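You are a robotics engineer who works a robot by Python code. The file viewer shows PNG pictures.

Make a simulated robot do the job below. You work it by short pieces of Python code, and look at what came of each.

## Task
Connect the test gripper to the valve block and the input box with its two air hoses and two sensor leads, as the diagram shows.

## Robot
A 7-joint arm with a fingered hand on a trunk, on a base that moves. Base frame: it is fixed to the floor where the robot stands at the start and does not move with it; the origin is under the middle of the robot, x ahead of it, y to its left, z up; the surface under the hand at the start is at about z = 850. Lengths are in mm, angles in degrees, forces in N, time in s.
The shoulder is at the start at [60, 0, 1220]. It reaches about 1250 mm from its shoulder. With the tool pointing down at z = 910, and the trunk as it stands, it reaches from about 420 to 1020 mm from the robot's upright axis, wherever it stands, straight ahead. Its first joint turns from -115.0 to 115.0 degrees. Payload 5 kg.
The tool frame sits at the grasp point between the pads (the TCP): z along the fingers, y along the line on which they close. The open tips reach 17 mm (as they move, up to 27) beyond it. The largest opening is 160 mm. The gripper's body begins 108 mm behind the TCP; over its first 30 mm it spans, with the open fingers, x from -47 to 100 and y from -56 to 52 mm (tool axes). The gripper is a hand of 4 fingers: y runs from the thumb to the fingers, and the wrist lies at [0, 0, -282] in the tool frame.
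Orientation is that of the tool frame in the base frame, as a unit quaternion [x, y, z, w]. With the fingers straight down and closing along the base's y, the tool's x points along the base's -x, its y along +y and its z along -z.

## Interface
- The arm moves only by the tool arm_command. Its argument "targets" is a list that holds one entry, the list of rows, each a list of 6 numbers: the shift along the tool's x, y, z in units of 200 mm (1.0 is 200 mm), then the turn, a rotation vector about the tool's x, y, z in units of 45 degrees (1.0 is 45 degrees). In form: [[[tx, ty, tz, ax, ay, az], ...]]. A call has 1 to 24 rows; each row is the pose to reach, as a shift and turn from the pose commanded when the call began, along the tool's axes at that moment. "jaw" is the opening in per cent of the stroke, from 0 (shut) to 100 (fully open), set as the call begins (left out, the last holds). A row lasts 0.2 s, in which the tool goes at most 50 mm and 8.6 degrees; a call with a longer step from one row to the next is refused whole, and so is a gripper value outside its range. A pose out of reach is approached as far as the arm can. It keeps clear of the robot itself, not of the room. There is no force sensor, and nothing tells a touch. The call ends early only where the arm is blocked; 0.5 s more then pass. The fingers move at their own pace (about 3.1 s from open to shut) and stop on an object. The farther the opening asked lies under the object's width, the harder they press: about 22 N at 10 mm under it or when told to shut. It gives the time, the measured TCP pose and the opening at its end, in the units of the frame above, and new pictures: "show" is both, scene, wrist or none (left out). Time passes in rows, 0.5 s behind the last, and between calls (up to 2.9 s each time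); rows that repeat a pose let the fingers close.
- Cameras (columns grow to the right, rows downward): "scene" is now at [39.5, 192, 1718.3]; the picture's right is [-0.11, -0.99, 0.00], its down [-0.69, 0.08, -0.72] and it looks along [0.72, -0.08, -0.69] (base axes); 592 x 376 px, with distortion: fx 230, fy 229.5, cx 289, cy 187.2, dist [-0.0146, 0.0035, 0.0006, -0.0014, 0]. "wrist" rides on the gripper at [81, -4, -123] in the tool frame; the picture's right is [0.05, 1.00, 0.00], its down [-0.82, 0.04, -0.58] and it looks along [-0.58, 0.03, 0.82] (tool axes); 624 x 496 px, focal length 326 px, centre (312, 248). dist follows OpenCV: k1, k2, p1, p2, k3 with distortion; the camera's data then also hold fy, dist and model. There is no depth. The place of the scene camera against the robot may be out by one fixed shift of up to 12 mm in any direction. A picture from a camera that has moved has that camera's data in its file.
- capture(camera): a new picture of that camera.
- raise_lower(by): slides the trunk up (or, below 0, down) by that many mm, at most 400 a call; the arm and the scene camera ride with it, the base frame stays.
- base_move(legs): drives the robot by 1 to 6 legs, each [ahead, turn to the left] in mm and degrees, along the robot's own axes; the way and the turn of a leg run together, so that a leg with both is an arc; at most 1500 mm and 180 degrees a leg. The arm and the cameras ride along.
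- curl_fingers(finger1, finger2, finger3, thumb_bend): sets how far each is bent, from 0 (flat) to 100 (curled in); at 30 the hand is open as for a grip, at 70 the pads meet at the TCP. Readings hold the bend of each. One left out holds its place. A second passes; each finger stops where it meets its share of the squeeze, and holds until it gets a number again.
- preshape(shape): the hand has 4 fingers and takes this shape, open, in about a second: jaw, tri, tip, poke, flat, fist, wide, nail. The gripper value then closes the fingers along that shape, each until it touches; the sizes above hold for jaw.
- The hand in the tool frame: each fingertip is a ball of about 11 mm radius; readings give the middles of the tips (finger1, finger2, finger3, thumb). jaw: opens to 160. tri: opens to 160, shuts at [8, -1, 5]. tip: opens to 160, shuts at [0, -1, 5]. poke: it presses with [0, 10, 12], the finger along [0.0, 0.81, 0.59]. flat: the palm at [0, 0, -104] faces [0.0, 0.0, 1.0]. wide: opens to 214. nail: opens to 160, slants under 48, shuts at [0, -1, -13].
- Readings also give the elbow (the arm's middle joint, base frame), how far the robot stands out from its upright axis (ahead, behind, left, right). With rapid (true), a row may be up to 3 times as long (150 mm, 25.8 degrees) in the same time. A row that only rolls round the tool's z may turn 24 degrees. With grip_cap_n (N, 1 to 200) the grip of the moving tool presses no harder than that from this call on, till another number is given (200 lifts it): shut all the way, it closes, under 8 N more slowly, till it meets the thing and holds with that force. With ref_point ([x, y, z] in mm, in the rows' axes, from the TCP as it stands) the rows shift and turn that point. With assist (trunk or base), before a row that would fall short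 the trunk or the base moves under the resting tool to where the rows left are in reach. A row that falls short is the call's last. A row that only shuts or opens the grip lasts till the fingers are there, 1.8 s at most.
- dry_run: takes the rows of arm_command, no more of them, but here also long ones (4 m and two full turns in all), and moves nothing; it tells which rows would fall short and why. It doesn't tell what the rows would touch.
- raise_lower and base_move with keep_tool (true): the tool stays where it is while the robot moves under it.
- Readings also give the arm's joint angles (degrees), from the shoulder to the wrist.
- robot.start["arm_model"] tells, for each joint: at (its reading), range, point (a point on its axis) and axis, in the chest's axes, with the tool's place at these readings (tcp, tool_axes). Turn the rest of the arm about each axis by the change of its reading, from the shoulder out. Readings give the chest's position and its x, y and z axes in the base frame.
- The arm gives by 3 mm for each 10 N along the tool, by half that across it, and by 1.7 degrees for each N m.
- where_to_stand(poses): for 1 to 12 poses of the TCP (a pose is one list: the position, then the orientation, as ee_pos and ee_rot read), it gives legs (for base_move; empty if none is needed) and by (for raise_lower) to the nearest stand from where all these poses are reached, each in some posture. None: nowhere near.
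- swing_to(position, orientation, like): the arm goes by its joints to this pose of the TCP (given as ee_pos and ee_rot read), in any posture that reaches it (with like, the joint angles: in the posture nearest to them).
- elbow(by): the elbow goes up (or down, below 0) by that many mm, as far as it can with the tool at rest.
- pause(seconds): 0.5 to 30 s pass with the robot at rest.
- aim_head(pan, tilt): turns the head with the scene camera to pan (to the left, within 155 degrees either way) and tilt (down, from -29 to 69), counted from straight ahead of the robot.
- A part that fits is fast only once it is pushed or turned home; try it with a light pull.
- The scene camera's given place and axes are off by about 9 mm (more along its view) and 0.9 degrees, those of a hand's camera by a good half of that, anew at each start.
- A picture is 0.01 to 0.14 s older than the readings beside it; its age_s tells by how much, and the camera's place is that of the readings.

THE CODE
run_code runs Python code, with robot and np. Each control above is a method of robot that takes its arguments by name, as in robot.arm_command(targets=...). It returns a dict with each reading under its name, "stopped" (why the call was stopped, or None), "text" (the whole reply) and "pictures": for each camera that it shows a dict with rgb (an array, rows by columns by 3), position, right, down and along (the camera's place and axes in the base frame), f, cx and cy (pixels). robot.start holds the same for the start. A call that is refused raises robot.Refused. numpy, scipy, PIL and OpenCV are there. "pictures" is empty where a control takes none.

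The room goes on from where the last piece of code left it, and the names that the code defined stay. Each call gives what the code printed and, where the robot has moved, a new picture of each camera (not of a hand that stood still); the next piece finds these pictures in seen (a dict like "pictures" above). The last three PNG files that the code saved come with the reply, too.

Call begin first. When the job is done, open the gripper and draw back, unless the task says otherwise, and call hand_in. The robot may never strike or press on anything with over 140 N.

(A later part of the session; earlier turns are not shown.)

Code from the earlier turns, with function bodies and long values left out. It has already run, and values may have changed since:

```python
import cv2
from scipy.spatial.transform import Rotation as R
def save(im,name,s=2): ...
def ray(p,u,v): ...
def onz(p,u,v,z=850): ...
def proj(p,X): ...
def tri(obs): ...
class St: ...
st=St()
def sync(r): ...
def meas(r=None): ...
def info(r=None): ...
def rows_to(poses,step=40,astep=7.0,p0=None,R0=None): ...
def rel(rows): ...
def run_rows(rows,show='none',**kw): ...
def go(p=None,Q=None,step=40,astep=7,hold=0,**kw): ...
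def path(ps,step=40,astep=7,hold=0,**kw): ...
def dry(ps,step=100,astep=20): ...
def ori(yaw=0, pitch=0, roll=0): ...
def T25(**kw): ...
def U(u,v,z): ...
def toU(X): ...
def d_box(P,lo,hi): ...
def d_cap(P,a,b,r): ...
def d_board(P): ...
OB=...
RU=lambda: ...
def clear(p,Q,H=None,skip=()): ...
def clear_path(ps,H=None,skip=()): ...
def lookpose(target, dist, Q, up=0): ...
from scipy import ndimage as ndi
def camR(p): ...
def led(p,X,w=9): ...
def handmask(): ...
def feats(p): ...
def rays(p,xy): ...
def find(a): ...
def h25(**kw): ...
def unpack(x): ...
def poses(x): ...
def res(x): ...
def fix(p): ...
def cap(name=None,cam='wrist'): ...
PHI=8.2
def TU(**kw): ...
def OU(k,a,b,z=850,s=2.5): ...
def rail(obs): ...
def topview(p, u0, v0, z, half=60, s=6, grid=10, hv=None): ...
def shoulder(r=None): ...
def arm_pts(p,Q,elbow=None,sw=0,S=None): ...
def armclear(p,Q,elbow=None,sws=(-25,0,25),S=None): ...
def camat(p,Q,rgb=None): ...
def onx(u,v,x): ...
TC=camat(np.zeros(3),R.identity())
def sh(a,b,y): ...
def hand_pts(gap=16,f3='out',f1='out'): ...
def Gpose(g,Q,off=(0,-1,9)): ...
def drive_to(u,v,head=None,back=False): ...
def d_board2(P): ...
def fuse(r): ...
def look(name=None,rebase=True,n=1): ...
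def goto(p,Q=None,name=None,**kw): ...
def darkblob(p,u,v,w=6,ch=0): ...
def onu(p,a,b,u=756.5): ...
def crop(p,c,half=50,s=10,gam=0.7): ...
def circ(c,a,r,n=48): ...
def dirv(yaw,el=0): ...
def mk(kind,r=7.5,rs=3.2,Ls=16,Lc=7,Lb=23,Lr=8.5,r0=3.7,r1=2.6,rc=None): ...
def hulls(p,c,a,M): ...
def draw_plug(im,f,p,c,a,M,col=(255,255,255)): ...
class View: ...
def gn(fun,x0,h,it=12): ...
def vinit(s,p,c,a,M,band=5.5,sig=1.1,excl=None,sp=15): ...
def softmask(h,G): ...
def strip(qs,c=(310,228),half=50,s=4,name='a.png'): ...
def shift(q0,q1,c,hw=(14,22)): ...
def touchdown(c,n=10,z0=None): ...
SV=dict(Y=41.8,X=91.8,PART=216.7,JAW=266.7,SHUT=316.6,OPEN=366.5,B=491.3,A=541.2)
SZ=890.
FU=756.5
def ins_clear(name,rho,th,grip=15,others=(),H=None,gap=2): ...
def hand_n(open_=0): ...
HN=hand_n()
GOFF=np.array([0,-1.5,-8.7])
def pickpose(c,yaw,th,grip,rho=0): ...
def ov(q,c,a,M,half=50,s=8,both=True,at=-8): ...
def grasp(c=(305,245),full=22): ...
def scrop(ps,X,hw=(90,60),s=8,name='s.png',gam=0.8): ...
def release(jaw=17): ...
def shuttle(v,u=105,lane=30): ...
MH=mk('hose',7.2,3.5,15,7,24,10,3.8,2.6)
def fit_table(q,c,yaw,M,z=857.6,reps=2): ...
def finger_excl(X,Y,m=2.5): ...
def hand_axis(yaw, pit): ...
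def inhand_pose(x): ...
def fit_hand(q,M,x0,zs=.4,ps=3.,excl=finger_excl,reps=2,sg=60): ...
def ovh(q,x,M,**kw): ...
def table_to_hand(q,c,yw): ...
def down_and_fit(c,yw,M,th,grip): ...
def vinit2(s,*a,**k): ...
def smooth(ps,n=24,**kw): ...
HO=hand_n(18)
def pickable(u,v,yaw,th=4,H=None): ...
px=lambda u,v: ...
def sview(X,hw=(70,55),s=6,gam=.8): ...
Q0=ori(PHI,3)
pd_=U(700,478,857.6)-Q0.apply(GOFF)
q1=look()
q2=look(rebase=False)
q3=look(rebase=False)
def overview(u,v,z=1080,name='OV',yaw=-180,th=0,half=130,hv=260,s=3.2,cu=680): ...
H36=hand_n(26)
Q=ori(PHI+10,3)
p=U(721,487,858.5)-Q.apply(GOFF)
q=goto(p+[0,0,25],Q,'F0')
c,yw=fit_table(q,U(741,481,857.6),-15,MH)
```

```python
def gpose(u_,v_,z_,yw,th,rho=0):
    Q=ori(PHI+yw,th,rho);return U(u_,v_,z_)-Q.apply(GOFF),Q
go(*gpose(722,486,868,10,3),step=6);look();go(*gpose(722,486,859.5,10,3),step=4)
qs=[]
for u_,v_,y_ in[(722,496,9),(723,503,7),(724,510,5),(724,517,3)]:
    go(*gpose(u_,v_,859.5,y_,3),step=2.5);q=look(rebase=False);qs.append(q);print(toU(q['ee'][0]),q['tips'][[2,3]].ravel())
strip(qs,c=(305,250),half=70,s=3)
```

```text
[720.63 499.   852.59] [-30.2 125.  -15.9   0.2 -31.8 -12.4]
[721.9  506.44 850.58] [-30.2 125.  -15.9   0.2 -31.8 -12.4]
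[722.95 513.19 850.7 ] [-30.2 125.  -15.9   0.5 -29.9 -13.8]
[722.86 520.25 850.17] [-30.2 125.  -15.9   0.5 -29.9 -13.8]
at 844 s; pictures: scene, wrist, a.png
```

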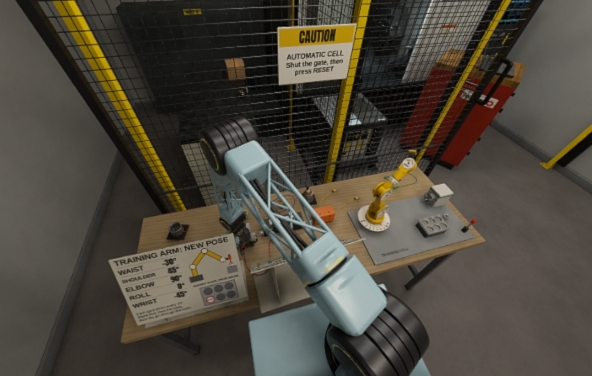

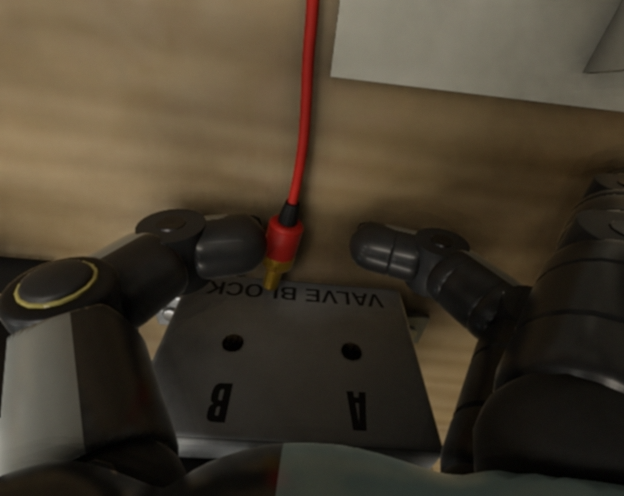

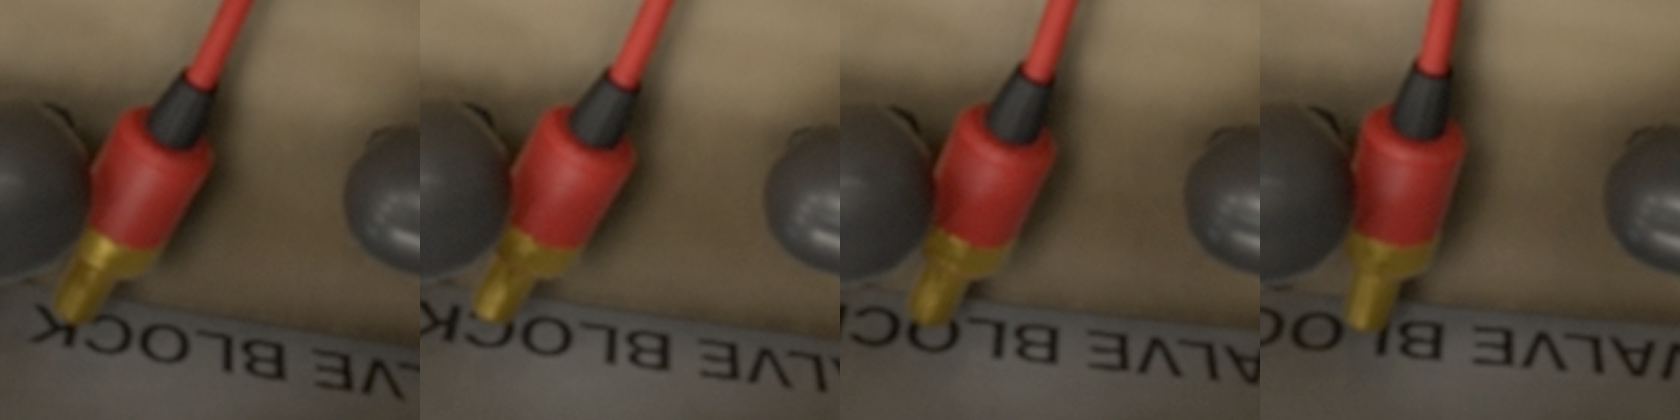

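```python
import inspect
print(st.p, toU(st.p))
```

```text
[643.01 616.54 850.81] [724.38 518.52 850.81]
at 844 s; pictures: none, as the robot has not moved
```

```python
info()
q=look('cur',rebase=False)
save(q['rgb'],'a.png',2)
```

```text
t 843.8 pos [641.1, 618.2, 850.2] rot [-0.102, 0.994, 0.001, 0.025] w 34.5 stopped None 
  J [-24.7, 67.0, 1.0, 102.8, -15.1, 7.8, -53.7] elbow [525.2, 537.0, 1579.5] base [66.9, 272.0, 7.8] chest z 1422.9
at 844 s; pictures: scene, wrist, a.png
```

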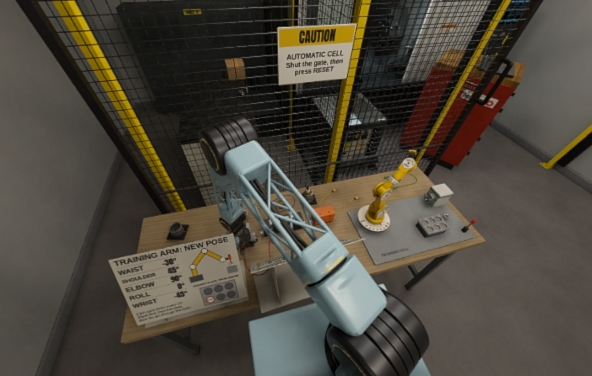

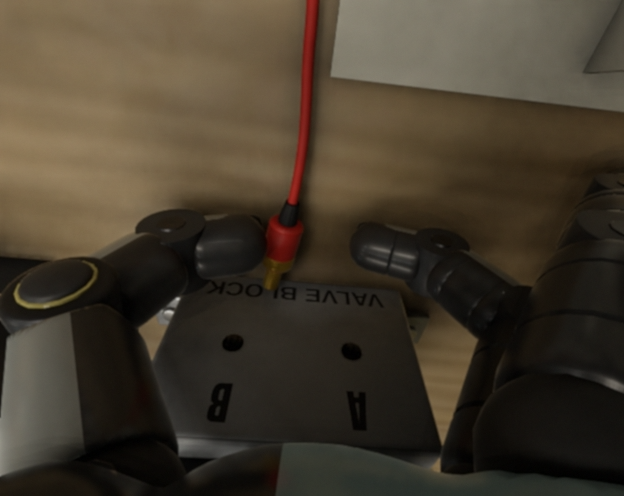

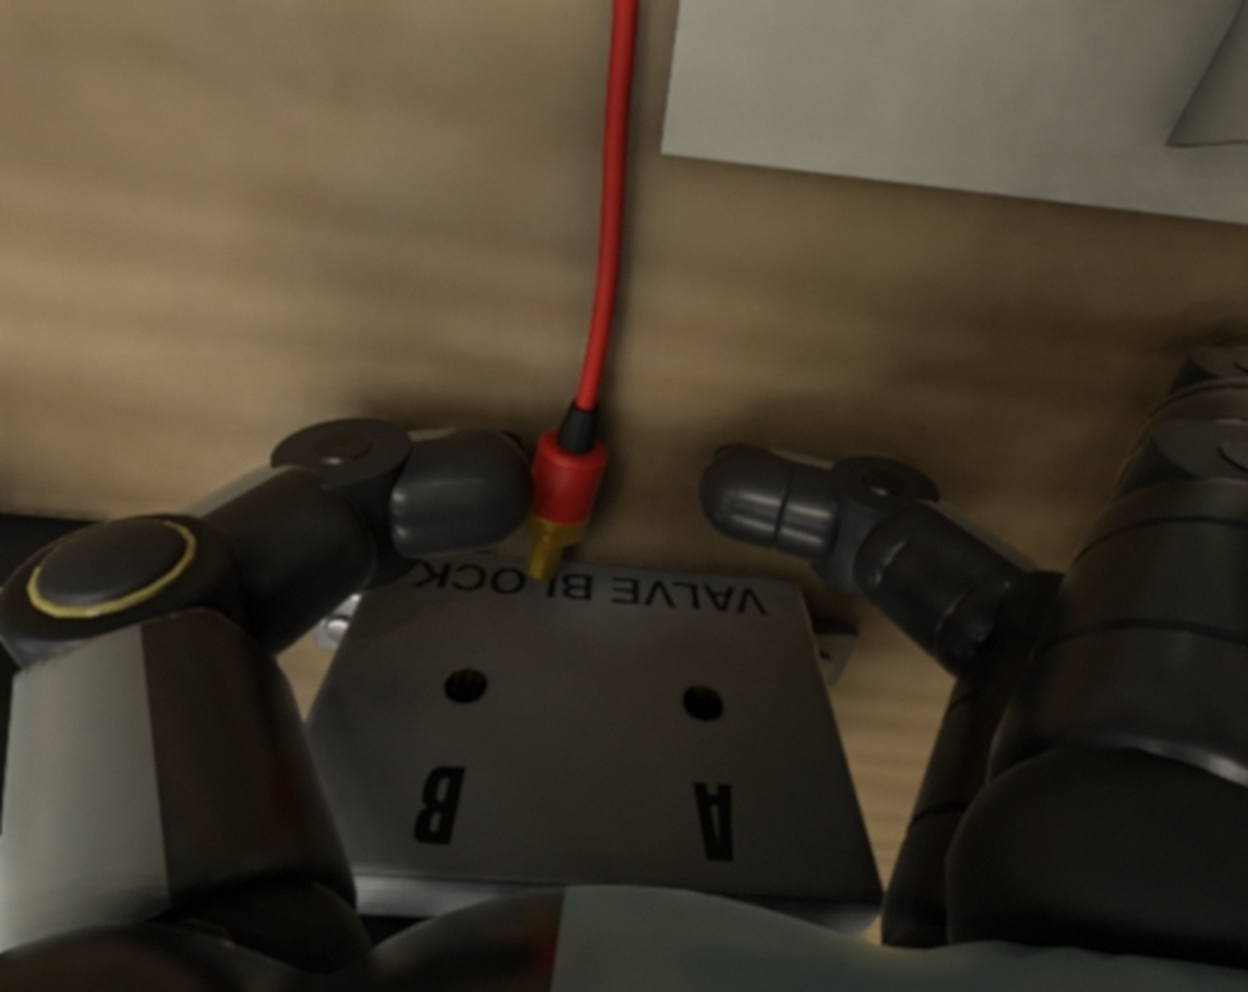

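```python
c0=onz(q,279,259,857.6);print(toU(c0))
c,yw=fit_table(q,c0,-7,MH);print(toU(c),yw,table_to_hand(q,c,yw))
save(ov(q,c,dirv(yw),MH),'a.png',1)
for yw_ in(-10,-7,-4,-1,2):
  for v_ in(508,514,520,526):
    p,Q=gpose(724,v_,857.6,yw_,3)
    P=RU().apply(Q.apply(HO[:,:3])+p)
    d={k:round(float((f(P)-HO[:,3]).min()),1) for k,f in OB.items()}
    print(yw_,v_,{k:x for k,x in d.items() if x<15 and k!='table'})
```

```text
[734.98 507.45 857.6 ]
[737.9  506.76 857.6 ] -7.087128913508746 [ 14.81 -11.69  -7.42 -10.59   2.96]
-10 508 {'valve': -13.6}
-10 514 {'valve': -10.7, 'knob': 9.7}
-10 520 {'valve': -6.3, 'knob': 3.7}
-10 526 {'valve': -2.0, 'knob': -2.3}
-7 508 {'valve': -11.7}
-7 514 {'valve': -9.3, 'knob': 10.3}
-7 520 {'valve': -5.2, 'knob': 4.3}
-7 526 {'valve': -0.9, 'knob': -1.7}
-4 508 {'valve': -10.1}
-4 514 {'valve': -7.4, 'knob': 11.2}
-4 520 {'valve': -3.7, 'knob': 5.2}
-4 526 {'valve': 0.4, 'knob': -0.8}
-1 508 {'valve': -7.3}
-1 514 {'valve': -4.6, 'knob': 12.5}
-1 520 {'valve': -1.5, 'knob': 6.5}
-1 526 {'valve': 2.2, 'knob': 0.5}
2 508 {'valve': -4.0}
2 514 {'valve': -2.0, 'knob': 14.1}
2 520 {'valve': 1.2, 'knob': 8.1}
2 526 {'valve': 4.4, 'knob': 2.1}
at 844 s; pictures: a.png
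```

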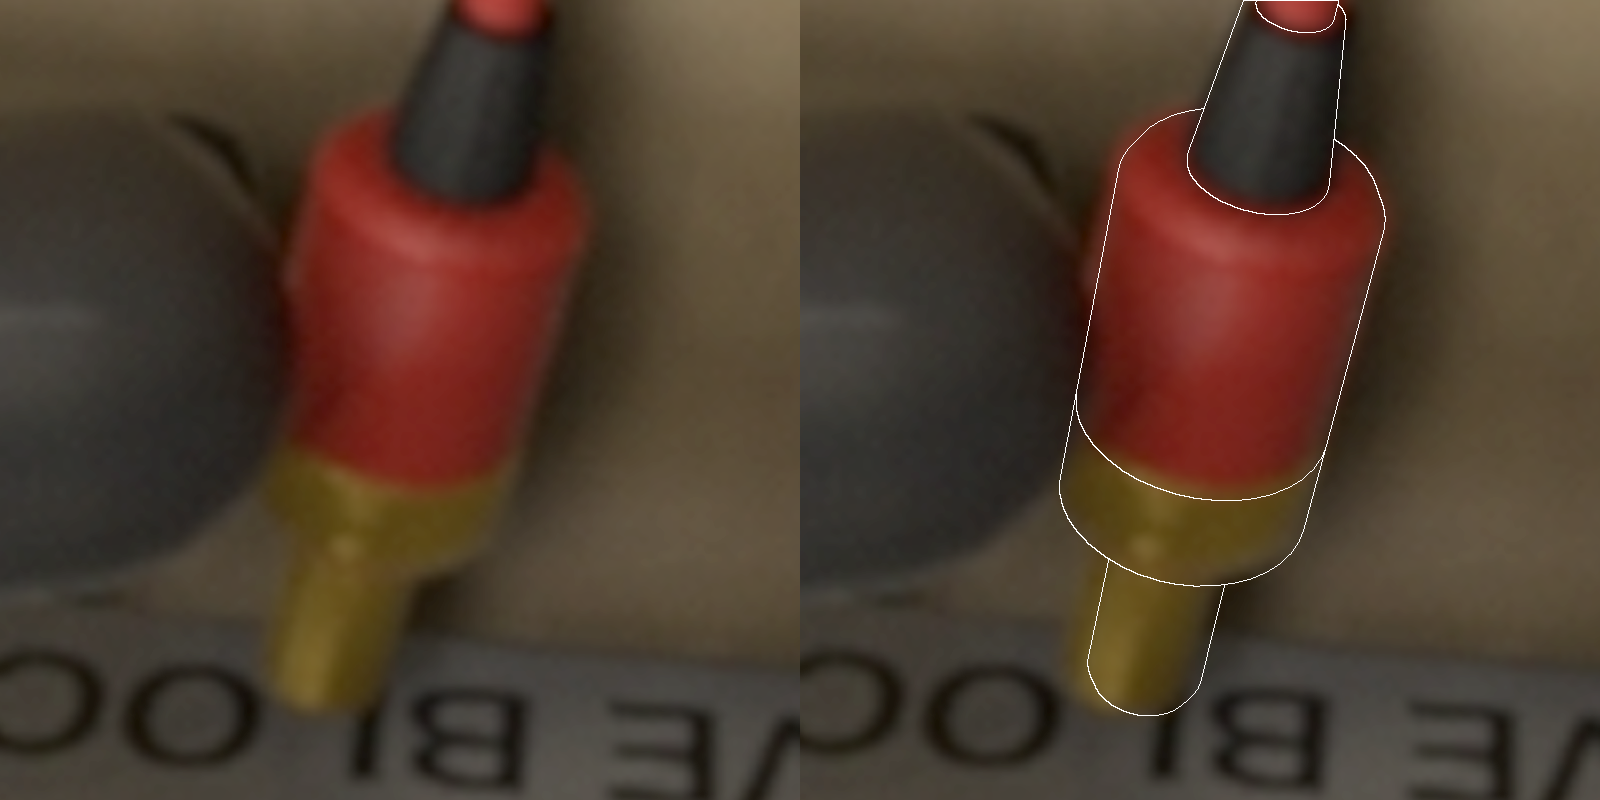

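```python
go(jaw=14,hold=4)
go(*gpose(723.5,522,859.5,2,3),step=2)
q=look('cur',rebase=False)
c,yw=fit_table(q,U(738,518,857.6),-4,MH);print(toU(c),yw,table_to_hand(q,c,yw),toU(q['ee'][0]),q['tips'])
save(ov(q,c,dirv(yw),MH),'a.png',1)
```

```text
[739.05 518.44 857.6 ] 0.3207495355127465 [16.59 -6.03 -5.65 -2.18  2.92] [722.49 524.38 851.95] [[ 30.3 123.2 -13.1]
 [  0.4  21.8 -12.1]
 [-30.2 125.  -15.9]
 [ -0.2 -23.8 -13.7]]
at 848 s; pictures: scene, wrist, a.png
```

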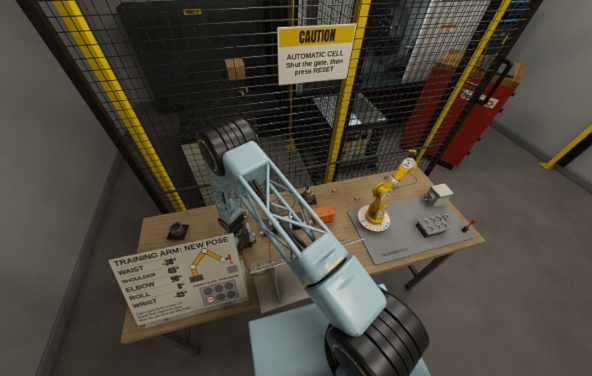

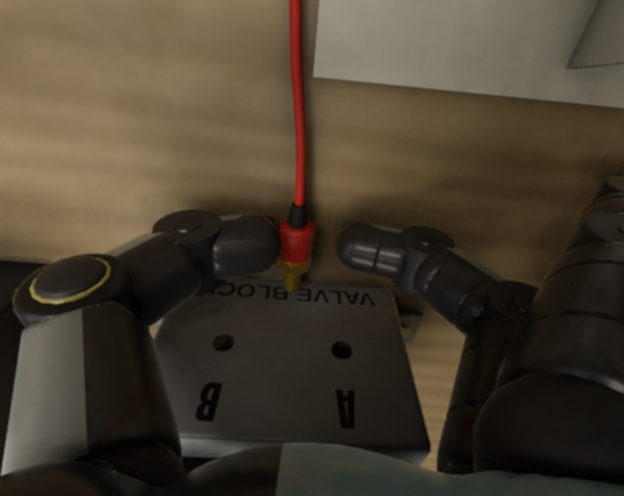

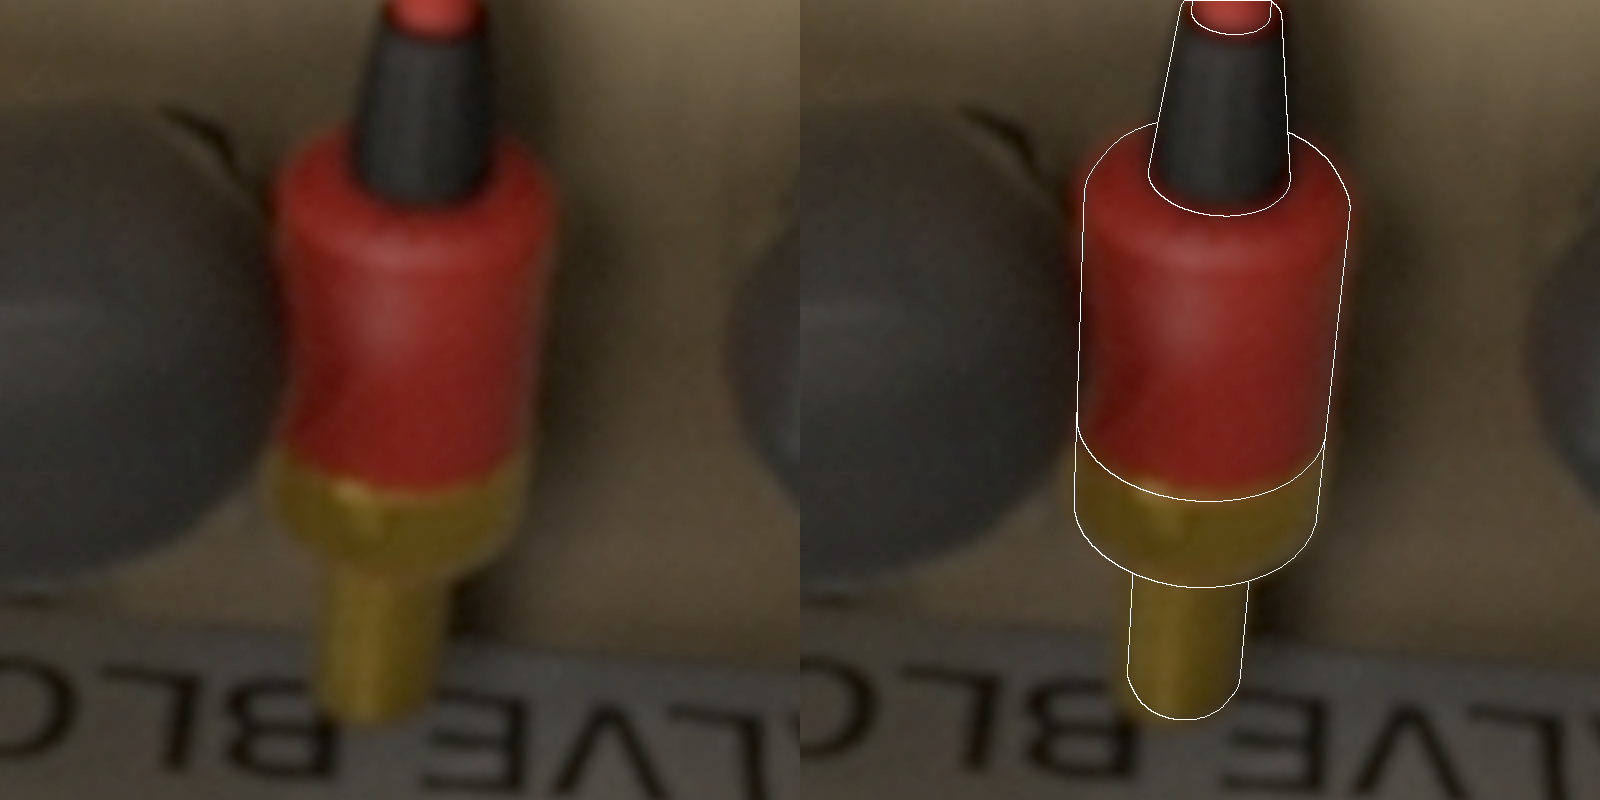

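```python
q=touchdown(proj(q,c-dirv(yw)*8)[0],6)
c,yw=fit_table(q,c,yw,MH,reps=1);print(toU(c),yw,table_to_hand(q,c,yw),toU(q['ee'][0]),toU(st.p),q['tips'])
save(ov(q,c,dirv(yw),MH),'a.png',1)
```

```text
849.8 850.2 [0.43 1.7 ] [  0.4  21.8 -12.1  -0.2 -23.8 -13.7]
   848.8 849.3 [0.65 1.31] [  0.4  21.8 -12.1  -0.2 -23.8 -13.7]
   847.8 849.3 [0.1  0.03] [  0.4  21.8 -12.1  -0.2 -23.8 -13.7]
   846.8 848.8 [0.22 0.73] [  0.4  21.8 -12.1  -0.2 -23.8 -13.7]
   845.8 848.4 [0.71 0.54] [  0.4  21.8 -12.1  -0.2 -23.8 -13.7]
[738.82 520.75 857.6 ] 1.4374199893754644 [16.24 -4.68 -9.16 -1.01  2.91] [722.85 525.03 848.44] [723.9  523.51 845.81] [[ 30.  122.9 -13.9]
 [  0.4  21.8 -12.1]
 [-30.2 125.  -15.9]
 [ -0.2 -23.8 -13.7]]
at 853 s; pictures: scene, wrist, a.png
```

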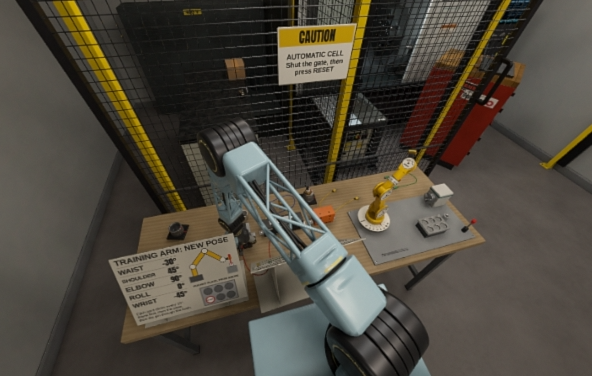

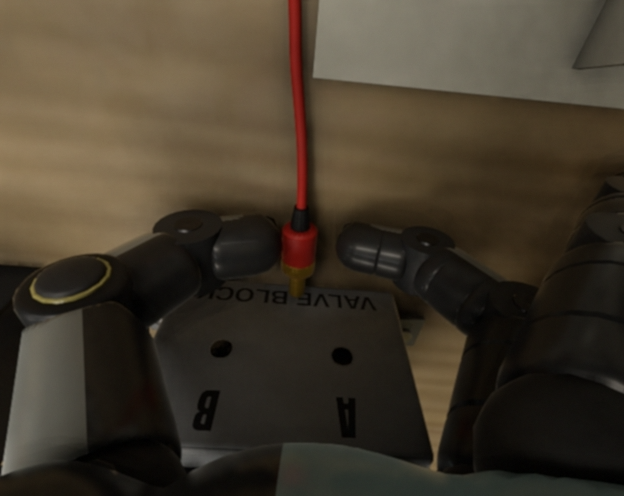

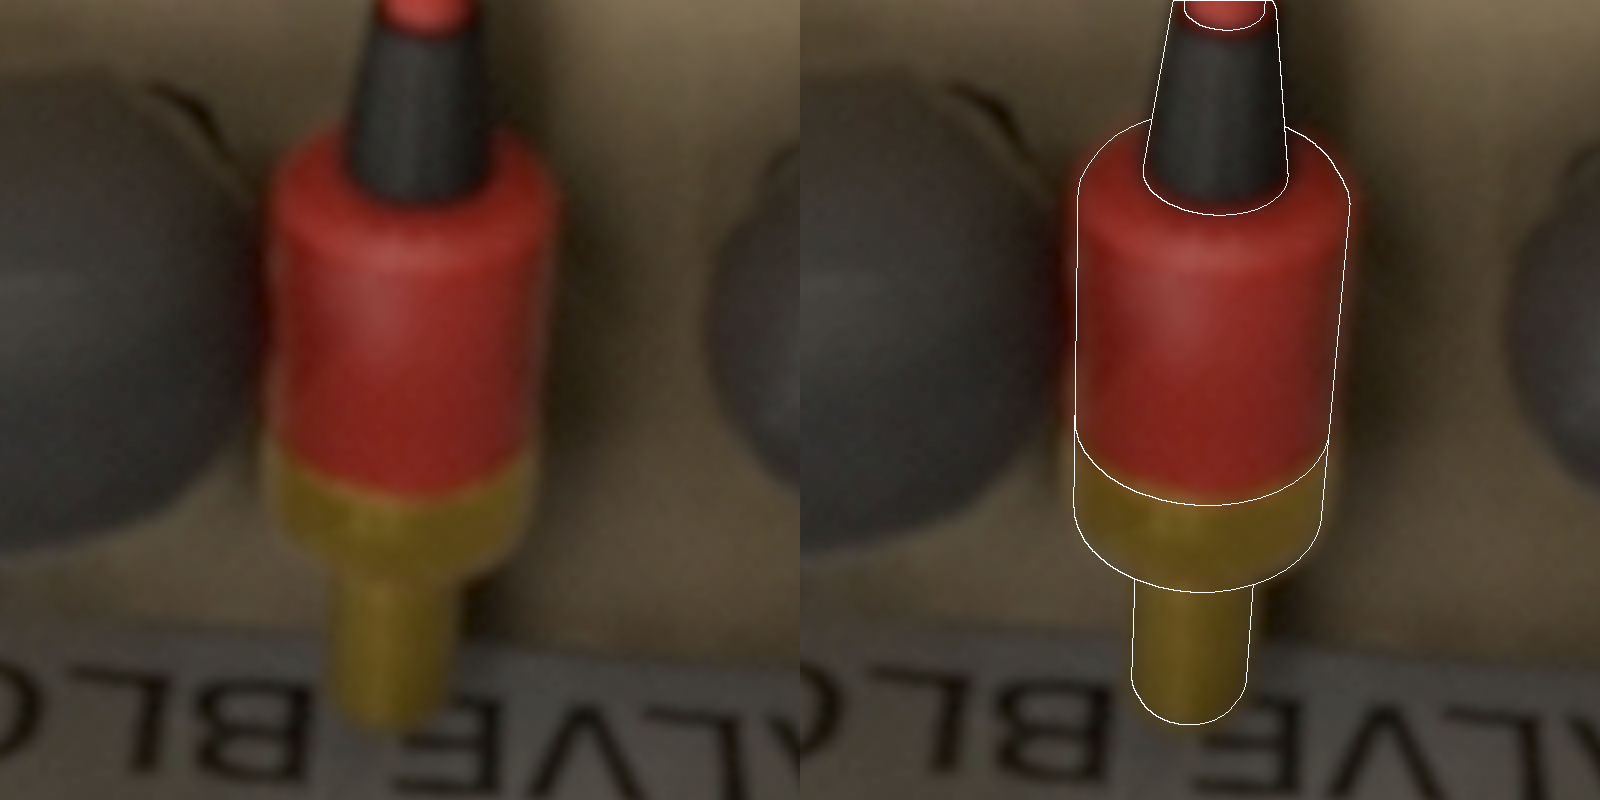

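```python
go(st.p+[0,0,0.7])
qs=grasp()
x=fit_hand(qs[-1],MH,[16.2,-2,-8.7,0,3]);print(x)
save(ovh(qs[-1],x,MH),'a.png',1)
```

```text
9.5 [[30.1, 114.9, -7.0], [0.4, 13.7, -12.2], [-30.0, 109.5, -2.8], [-0.5, -18.4, -13.5]]
7.1 [[29.4, 102.0, 1.7], [-0.1, 13.0, -12.1], [-29.8, 95.7, 3.5], [0.4, -16.7, -14.0]]
[1.0, 74.0, 2.0, 58.0] [[30.1, 125.4, -15.3], [-0.1, 13.0, -12.1], [-30.5, 124.2, -15.5], [0.4, -16.7, -14.0]]
[16.67 -1.71 -8.64  1.46  3.1 ]
at 867 s; pictures: scene, wrist, a.png
```

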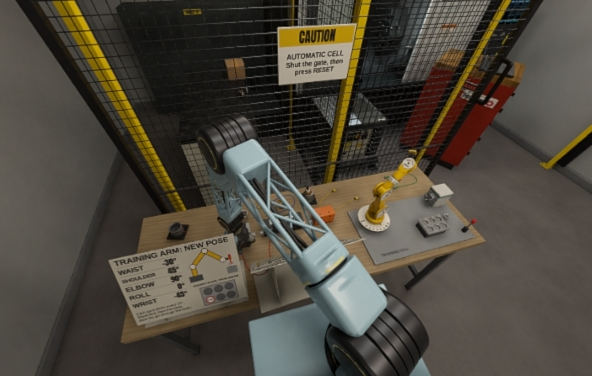

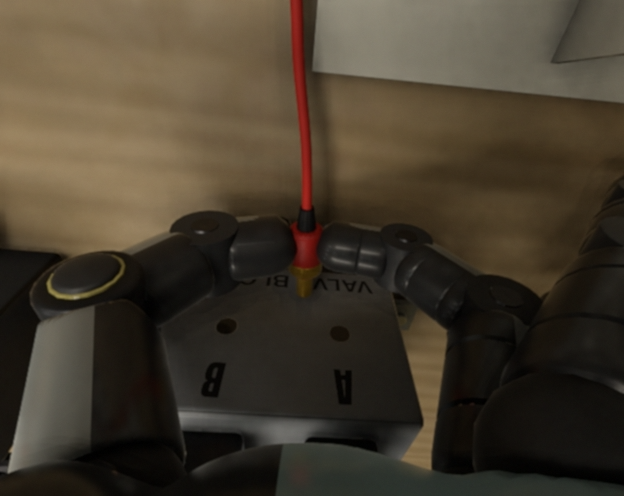

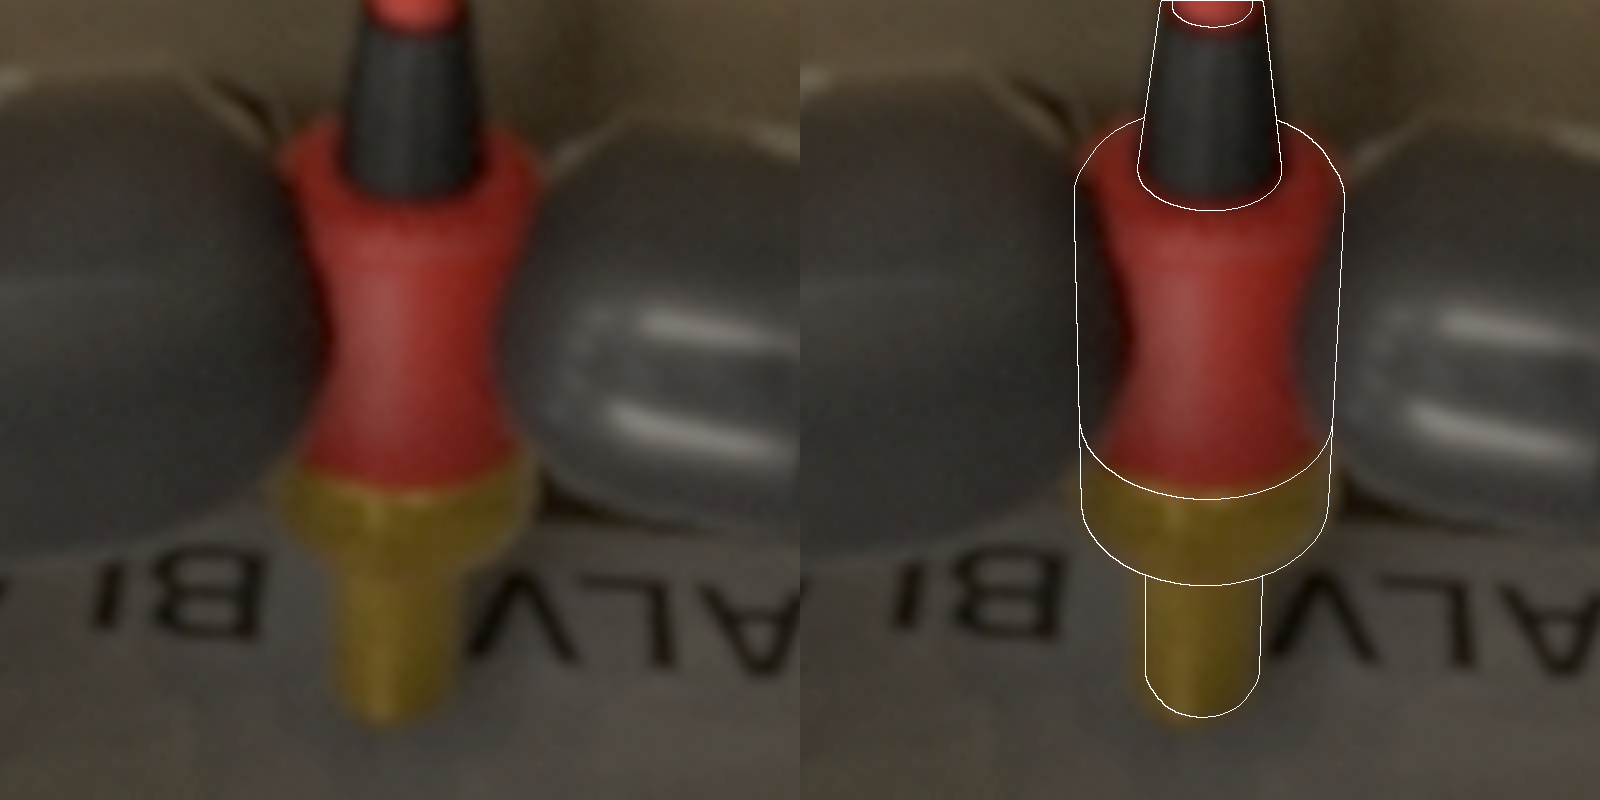

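```python
def ins_Q(x,rho):
    c,a=inhand_pose(x);Ra=R.align_vectors([[-1,0,0]],[a])[0]
    return ori(PHI,0,rho)*Ra
def ins_pose(x,name,rho,d,dv=0,dz=0):
    c,a=inhand_pose(x);Q=ins_Q(x,rho)
    return U(FU-d,SV[name]+dv,SZ+dz)-Q.apply(c),Q
def clr(p,Q,H=None,lim=25,skip=()):
    H=HN if H is None else H
    P=RU().apply(Q.apply(H[:,:3])+p)
    d={k:round(float((f(P)-H[:,3]).min()),1) for k,f in OB.items() if k not in skip}
    return {k:v for k,v in d.items() if v<lim}
xh=x.copy()
for rho in(0,5,10,15,20,25,30,35):
    print(rho,clr(*ins_pose(xh,'A',rho,20)),clr(*ins_pose(xh,'A',rho,0)))
print(list(OB))
print(st.r['joint angles'])
```

```text
0 {'valve': 24.4, 'knob': -3.7} {'valve': 4.4, 'knob': -3.7}
5 {'valve': 24.4, 'knob': 5.5} {'valve': 4.4, 'knob': -1.0}
10 {'valve': 24.4, 'knob': 7.0} {'valve': 4.4, 'knob': 0.9}
15 {'valve': 24.4, 'knob': 9.2} {'valve': 4.4, 'knob': 3.8}
20 {'valve': 24.4, 'knob': 12.4, 'table': 22.9} {'valve': 4.4, 'knob': 7.5, 'table': 22.9}
25 {'valve': 24.4, 'knob': 18.0, 'table': 19.3} {'valve': 4.4, 'knob': 14.0, 'table': 19.3}
30 {'valve': 24.4, 'table': 15.8} {'valve': 4.4, 'knob': 23.0, 'table': 15.8}
35 {'valve': 24.4, 'table': 12.4} {'valve': 4.4, 'table': 12.4}
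['board', 'box', 'grip', 'valve', 'stack', 'brass', 'ring', 'tube', 'knob', 'board2', 'fence', 'tarm', 'table', 'spindle', 'stack2']
[-25.2, 66.1, 1.0, 103.1, -14.5, 8.4, -52.8]
at 867 s; pictures: none, as the robot has not moved
```

```python
rho=27
p1,Q1=ins_pose(xh,'A',10,25,dv=-20,dz=-8)
p2,Q2=ins_pose(xh,'A',rho,25,dv=-15)
p3,Q3=ins_pose(xh,'A',rho,25)
print(clear_path([(p1,Q1),(p2,Q2),(p3,Q3)],HN,skip=('table',)))
print(armclear(p3,Q3))
path([(p1,Q1),(p2,Q2),(p3,Q3)],step=10,astep=4)
q=look('A0',rebase=False);info()
x=fit_hand(q,MH,xh);print(x)
print(toU(q['ee'][0]-st.p),np.degrees((q['ee'][1]*st.R.inv()).as_rotvec()))
im=ovh(q,x,MH,half=60,s=6)
save(im,'a.png',1)
print(proj(q,U(FU,SV['A'],SZ)),proj(q,U(FU,SV['B'],SZ)))
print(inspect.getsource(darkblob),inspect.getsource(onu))
```

```text
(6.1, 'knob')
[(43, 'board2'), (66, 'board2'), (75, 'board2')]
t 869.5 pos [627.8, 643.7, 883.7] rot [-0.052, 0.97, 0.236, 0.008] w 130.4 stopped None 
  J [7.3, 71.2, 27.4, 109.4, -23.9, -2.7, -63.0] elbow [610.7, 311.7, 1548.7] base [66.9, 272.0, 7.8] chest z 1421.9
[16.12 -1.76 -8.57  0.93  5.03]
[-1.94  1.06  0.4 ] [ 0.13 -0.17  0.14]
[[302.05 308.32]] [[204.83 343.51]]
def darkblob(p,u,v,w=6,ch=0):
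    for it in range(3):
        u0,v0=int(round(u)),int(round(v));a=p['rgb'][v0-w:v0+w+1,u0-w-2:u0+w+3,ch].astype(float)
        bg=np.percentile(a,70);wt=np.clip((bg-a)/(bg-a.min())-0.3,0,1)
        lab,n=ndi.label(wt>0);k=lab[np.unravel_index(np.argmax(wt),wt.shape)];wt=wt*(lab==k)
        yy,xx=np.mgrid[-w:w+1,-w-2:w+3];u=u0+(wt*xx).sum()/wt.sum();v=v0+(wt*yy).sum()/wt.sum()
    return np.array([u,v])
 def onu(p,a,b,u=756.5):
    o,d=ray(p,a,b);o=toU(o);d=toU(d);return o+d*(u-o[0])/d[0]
at 870 s; pictures: scene, wrist, a.png
```

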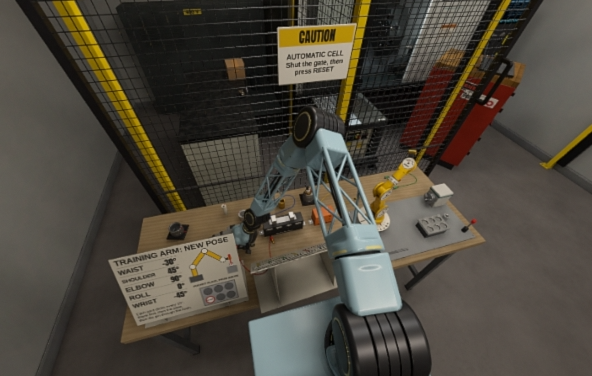

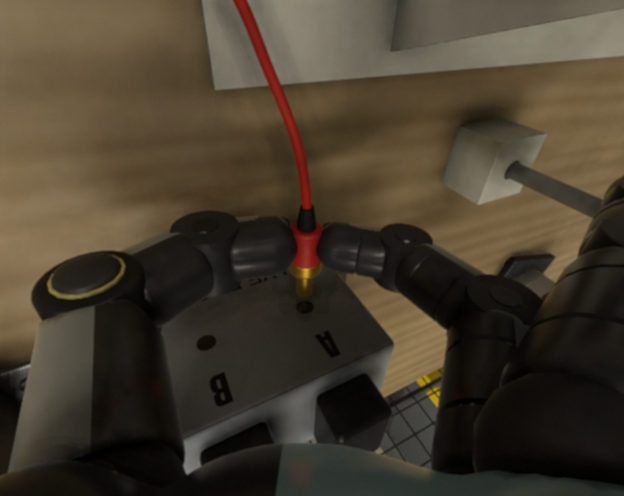

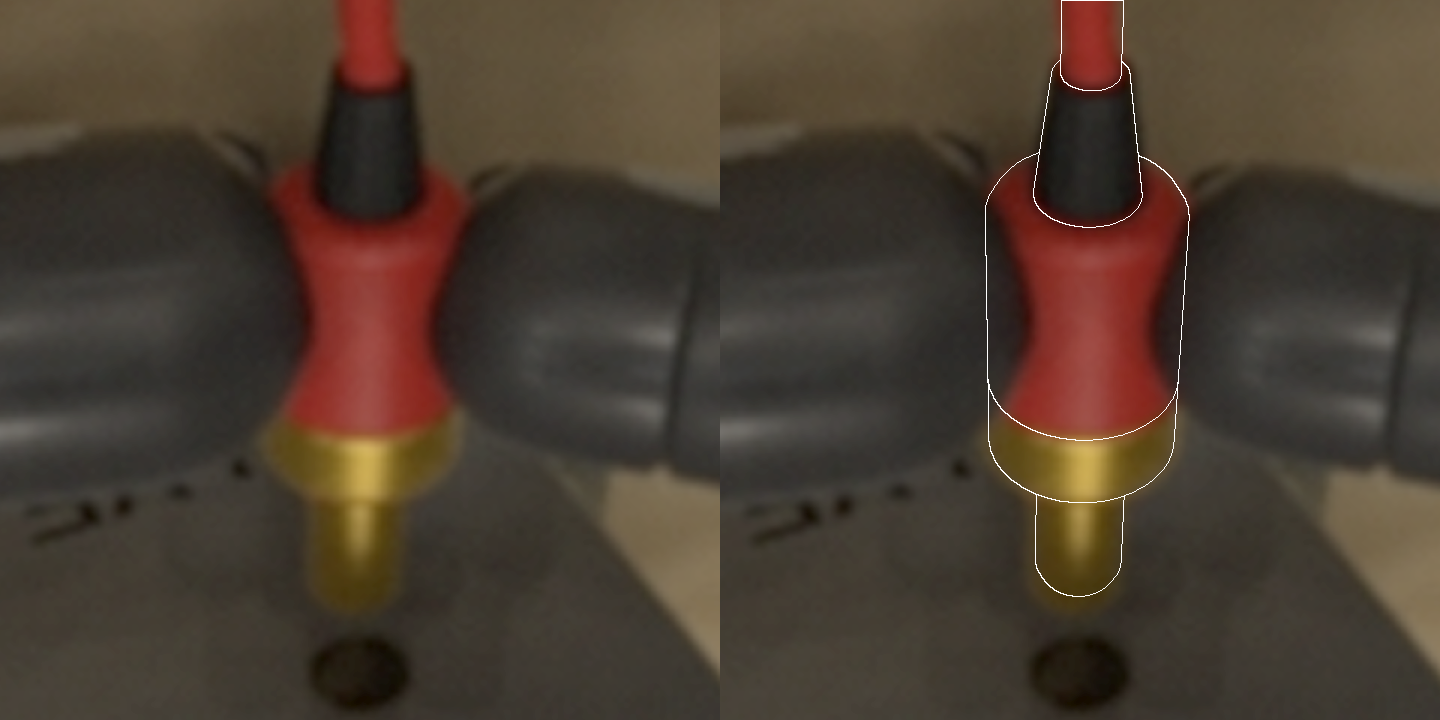

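```python
hA=darkblob(q,304,307.5,w=6);hB=darkblob(q,206,342.5,w=9);print(hA,hB)
print(onu(q,*hA),onu(q,*hB))
from scipy.optimize import least_squares
def hole_fit(q,obs,sp=1.0):
    def f(t):
        r=[(proj(q,U(FU+t[0],SV[k]+t[1],SZ+t[2]))[0]-px)/0.25 for k,px in obs.items()]
        return np.r_[np.concatenate(r),t/sp]
    s=least_squares(f,np.zeros(3));return s.x,s.fun
for sp in(1,10): print(hole_fit(q,{'A':hA,'B':hB},sp))
for c_ in[(305,215),(305,280),(305,292)]: print(shift(qs[-1],q,c_,6))
strip([qs[-1],q],c=(305,260),half=55)
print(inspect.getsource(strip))
print(MH)
```

```text
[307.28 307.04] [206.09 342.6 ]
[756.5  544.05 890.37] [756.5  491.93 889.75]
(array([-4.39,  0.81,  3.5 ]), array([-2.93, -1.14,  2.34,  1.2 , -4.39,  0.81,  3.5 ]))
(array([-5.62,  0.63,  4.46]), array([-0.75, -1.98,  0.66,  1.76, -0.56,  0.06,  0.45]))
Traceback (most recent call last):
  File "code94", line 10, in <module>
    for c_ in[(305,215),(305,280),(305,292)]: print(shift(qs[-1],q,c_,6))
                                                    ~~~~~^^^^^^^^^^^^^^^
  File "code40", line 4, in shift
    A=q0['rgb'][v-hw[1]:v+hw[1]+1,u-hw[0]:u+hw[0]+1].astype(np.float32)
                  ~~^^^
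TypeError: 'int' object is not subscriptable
at 870 s; pictures: none, as the robot has not moved
```

```python
def rim(q,name,px=None,r=None,angs=None,ch=None):
    # returns pixel centre of the hole by edge search along radii on the face plane
    r=r or (4.0 if name in('A','B','OPEN','SHUT') else 2.9)
    c=onu(q,*px) if px is not None else np.array([FU,SV[name],SZ])
    g=q['rgb'].astype(np.float32).mean(2) if ch is None else q['rgb'][...,ch].astype(np.float32)
    angs=np.radians(np.arange(0,360,10) if angs is None else angs)
    for it in range(3):
        rs=np.linspace(r-1.8,r+1.8,37);E=[];W=[]
        for a in angs:
            P=np.array([U(FU,c[1]+s*np.cos(a),c[2]+s*np.sin(a)) for s in rs]);m=proj(q,P)
            f=ndi.map_coordinates(g,[m[:,1],m[:,0]],order=3);d=ndi.gaussian_filter1d(f,2,order=1)
            k=np.argmax(d);w=np.clip(d-0.5*d[k],0,None);lab,n=ndi.label(w>0);w=w*(lab==lab[k])
            if w.sum()<=0: E.append(r);W.append(0);continue
            E.append((w*rs).sum()/w.sum());W.append(d[k])
        E=np.array(E);W=np.array(W);W=W/np.median(W);W=np.minimum(W,1)
        A=np.c_[np.cos(angs),np.sin(angs),np.ones(len(angs))]
        s=least_squares(lambda s:np.r_[W*(A@s-E),1.0*(s[2]-r)],[0,0,r],loss='soft_l1',f_scale=.15).x
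        c[1:]+=s[:2]
    return proj(q,U(*c))[0],c,s[2]
for k in 'AB': print(rim(q,k))
hA=rim(q,'A')[0];hB=rim(q,'B')[0]
for sp in(1,10): print(hole_fit(q,{'A':hA,'B':hB},sp))
for c_ in[(305,215),(305,280),(305,292)]: print(shift(qs[-1],q,c_,(8,7)))
strip([qs[-1],q],c=(305,260),half=55)
print(MH)
```

```text
(array([304.4 , 306.61]), array([756.5 , 542.81, 889.46]), np.float64(4.412903332684192))
(array([205.91, 342.18]), array([756.5 , 491.91, 889.48]), np.float64(4.301451487807738))
(array([-2.01,  0.68,  1.08]), array([-0.89,  0.44,  0.66, -0.26, -2.01,  0.68,  1.08]))
(array([-2.54,  0.6 ,  1.49]), array([ 0.01,  0.07, -0.01, -0.06, -0.25,  0.06,  0.15]))
[ 0.39 -0.99]
[  4.02 -10.05]
[1.71 0.76]
{'tip': 15, 'r': 7.2, 'Lb': 24, 'segs': [([(0, 3.5), (13.6, 3.5), (14.5, 3.1), (15, 2.3)], 0), ([(-7, 7.2), (-0.5, 7.2), (0, 6.7)], 1), ([(-24, 5.6), (-23.5, 6.6000000000000005), (-22.4, 7.2), (-7, 7.2)], 2), ([(-34, 2.6), (-24, 3.8)], 3), ([(-41, 2), (-34, 2)], 4)]}
at 870 s; pictures: a.png
```

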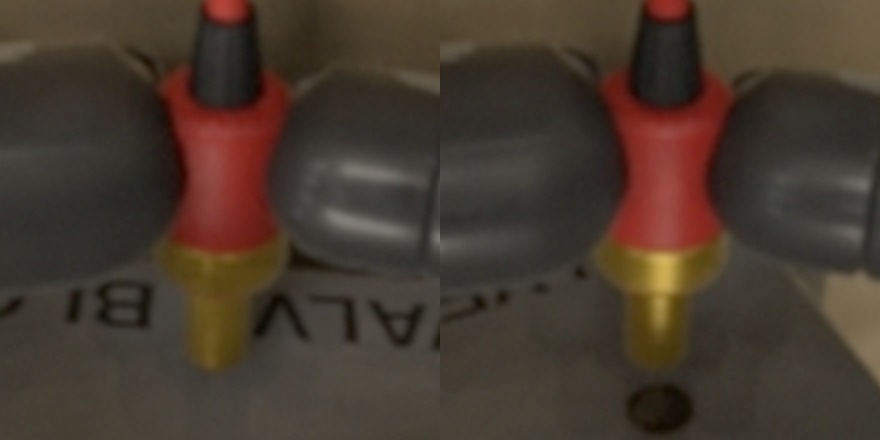

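```python
SV.update(A=541.25,B=491.25)
def offs(q,x,name,others,sp=1.5,M=MH,pr=True):
    obs={k:rim(q,k)[0] for k in others};t,f=hole_fit(q,obs,sp)
    c,a=inhand_pose(x);p_,Q_=q['ee'];tip=toU(Q_.apply(c+a*M['tip'])+p_);aw=toU(Q_.apply(a))
    d=np.array([FU,SV[name],SZ])+t-tip
    if pr: print('t',t,'hole-tip',d,'axis',np.degrees(aw[1:]),'res',f[:-3]*.25)
    return d
xh=np.array([16.5,-1.73,-8.64,1.2,3.8])
d=offs(q,xh,'A','AB')
go(st.p+U(d[0]-6,d[1],d[2]),ins_Q(xh,rho),step=3)
q=look('A1',rebase=False);d=offs(q,xh,'A','AB')
def show_ins(q,x,M,name,t=np.zeros(3),half=40,s=10,fn='a.png'):
    c,a=inhand_pose(x);T=dict(TC);T['rgb']=q['rgb']
    im,f,fi=crop(q,proj(T,c+a*M['tip']*.6)[0],half,s,gam=.55);im0=im.copy();draw_plug(im,f,T,c,a,M)
    r=4.3 if M is MH else 2.9
    P=np.array([U(FU+t[0],SV[name]+t[1]+r*np.cos(a_),SZ+t[2]+r*np.sin(a_)) for a_ in np.linspace(0,6.283,40)])
    cv2.polylines(im,[np.round(f(proj(q,P))).astype(np.int32)],True,(0,255,0),1)
    save(np.hstack([im0,im]),fn,1)
show_ins(q,xh,MH,'A')
```

```text
t [-2.05  0.69  1.1 ] hole-tip [10.07 -0.41  1.03] axis [ 0.22 -0.56] res [-0.1   0.06  0.07 -0.04]
t [-1.77  0.17  0.9 ] hole-tip [ 5.8  -0.75 -0.69] axis [ 0.18 -0.13] res [-0.07  0.08  0.05 -0.06]
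at 871 s; pictures: scene, wrist, a.png
```

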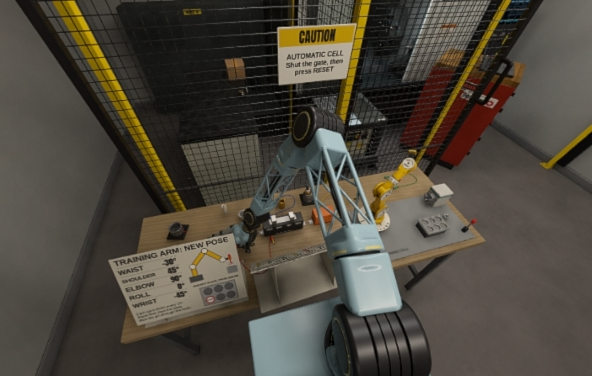

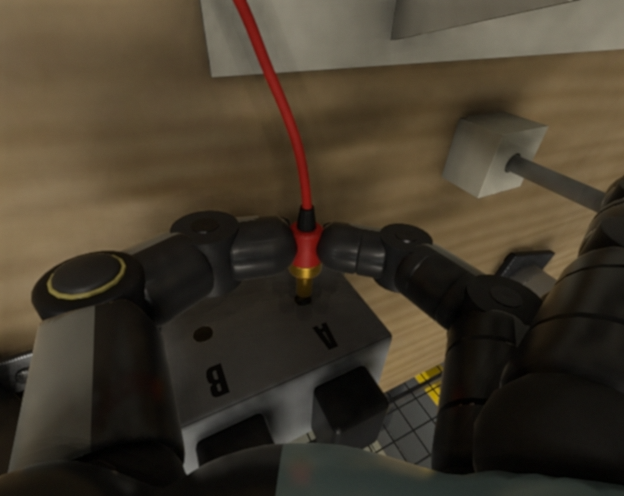

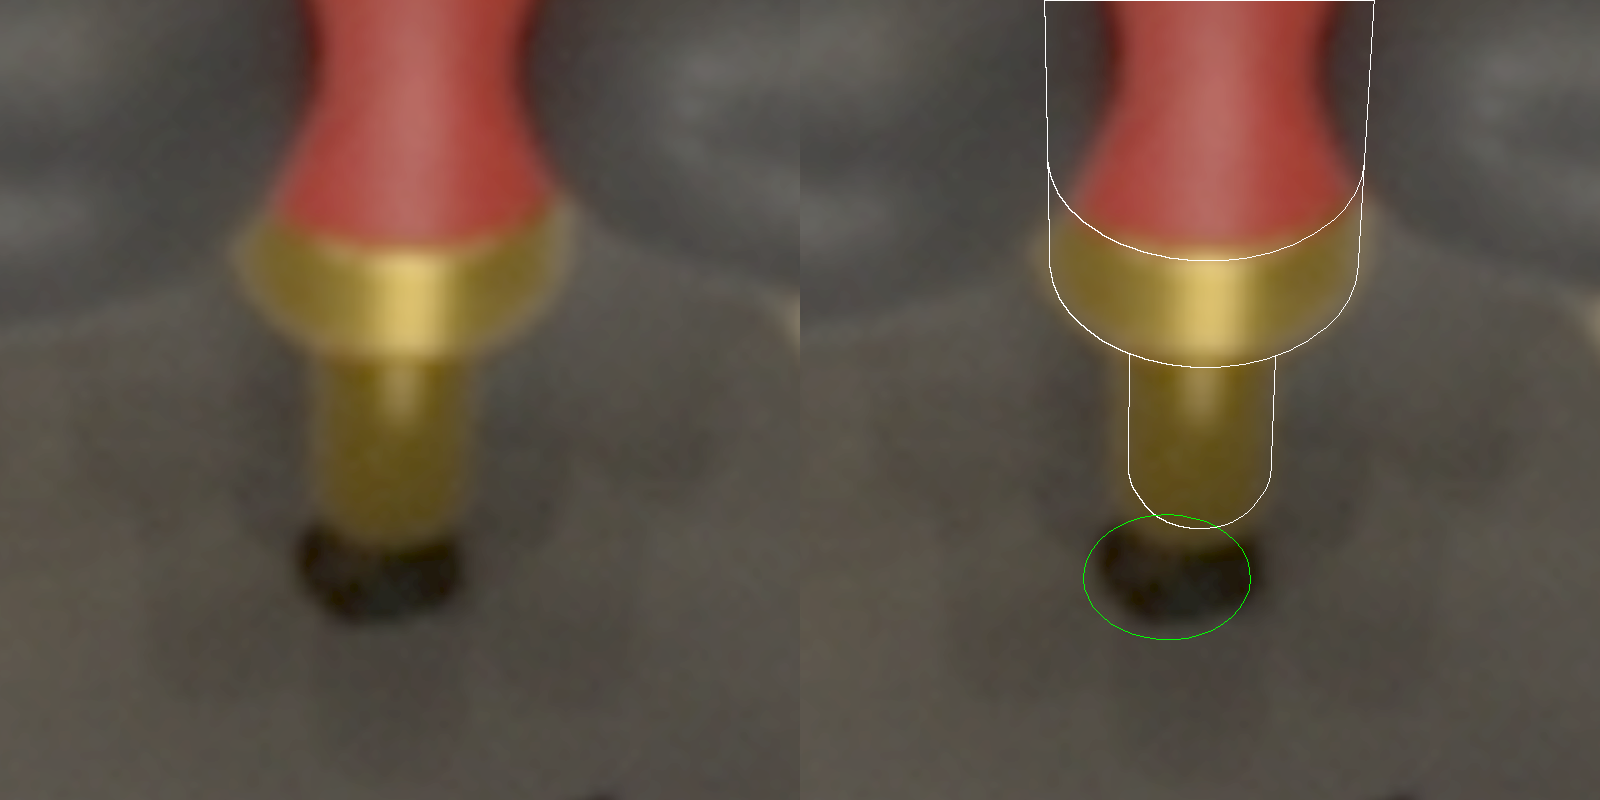

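```python
go(st.p+U(2,-0.4,-0.5));qs=[look(rebase=False)]
for i in range(3):
    go(st.p+U(2,0,0));qs.append(look(rebase=False))
for q in qs: print(toU(q['cmd'][0]),toU(q['ee'][0]-q['cmd'][0]),shift(qs[0],q,(305,215),(10,10)),shift(qs[0],q,(305,270),(12,8)),rim(q,'B')[0])
strip(qs,c=(305,275),half=35,s=6)
```

```text
[721.41 545.82 883.62] [-0.89  1.86  0.37] [-0.02 -0.03] [-0.   -0.07] [203.01 333.23]
[723.41 545.82 883.62] [-1.57  1.22  0.43] [-0.05  0.07] [-0.02 -0.1 ] [202.9 328.6]
[725.41 545.82 883.62] [-1.02  1.   -0.02] [0.   0.33] [-0.01 -0.17] [203.02 325.86]
[727.41 545.82 883.62] [-1.34  1.5   0.29] [-0.23 -0.24] [ 0.99 -0.33] [202.32 323.08]
at 875 s; pictures: scene, wrist, a.png
```

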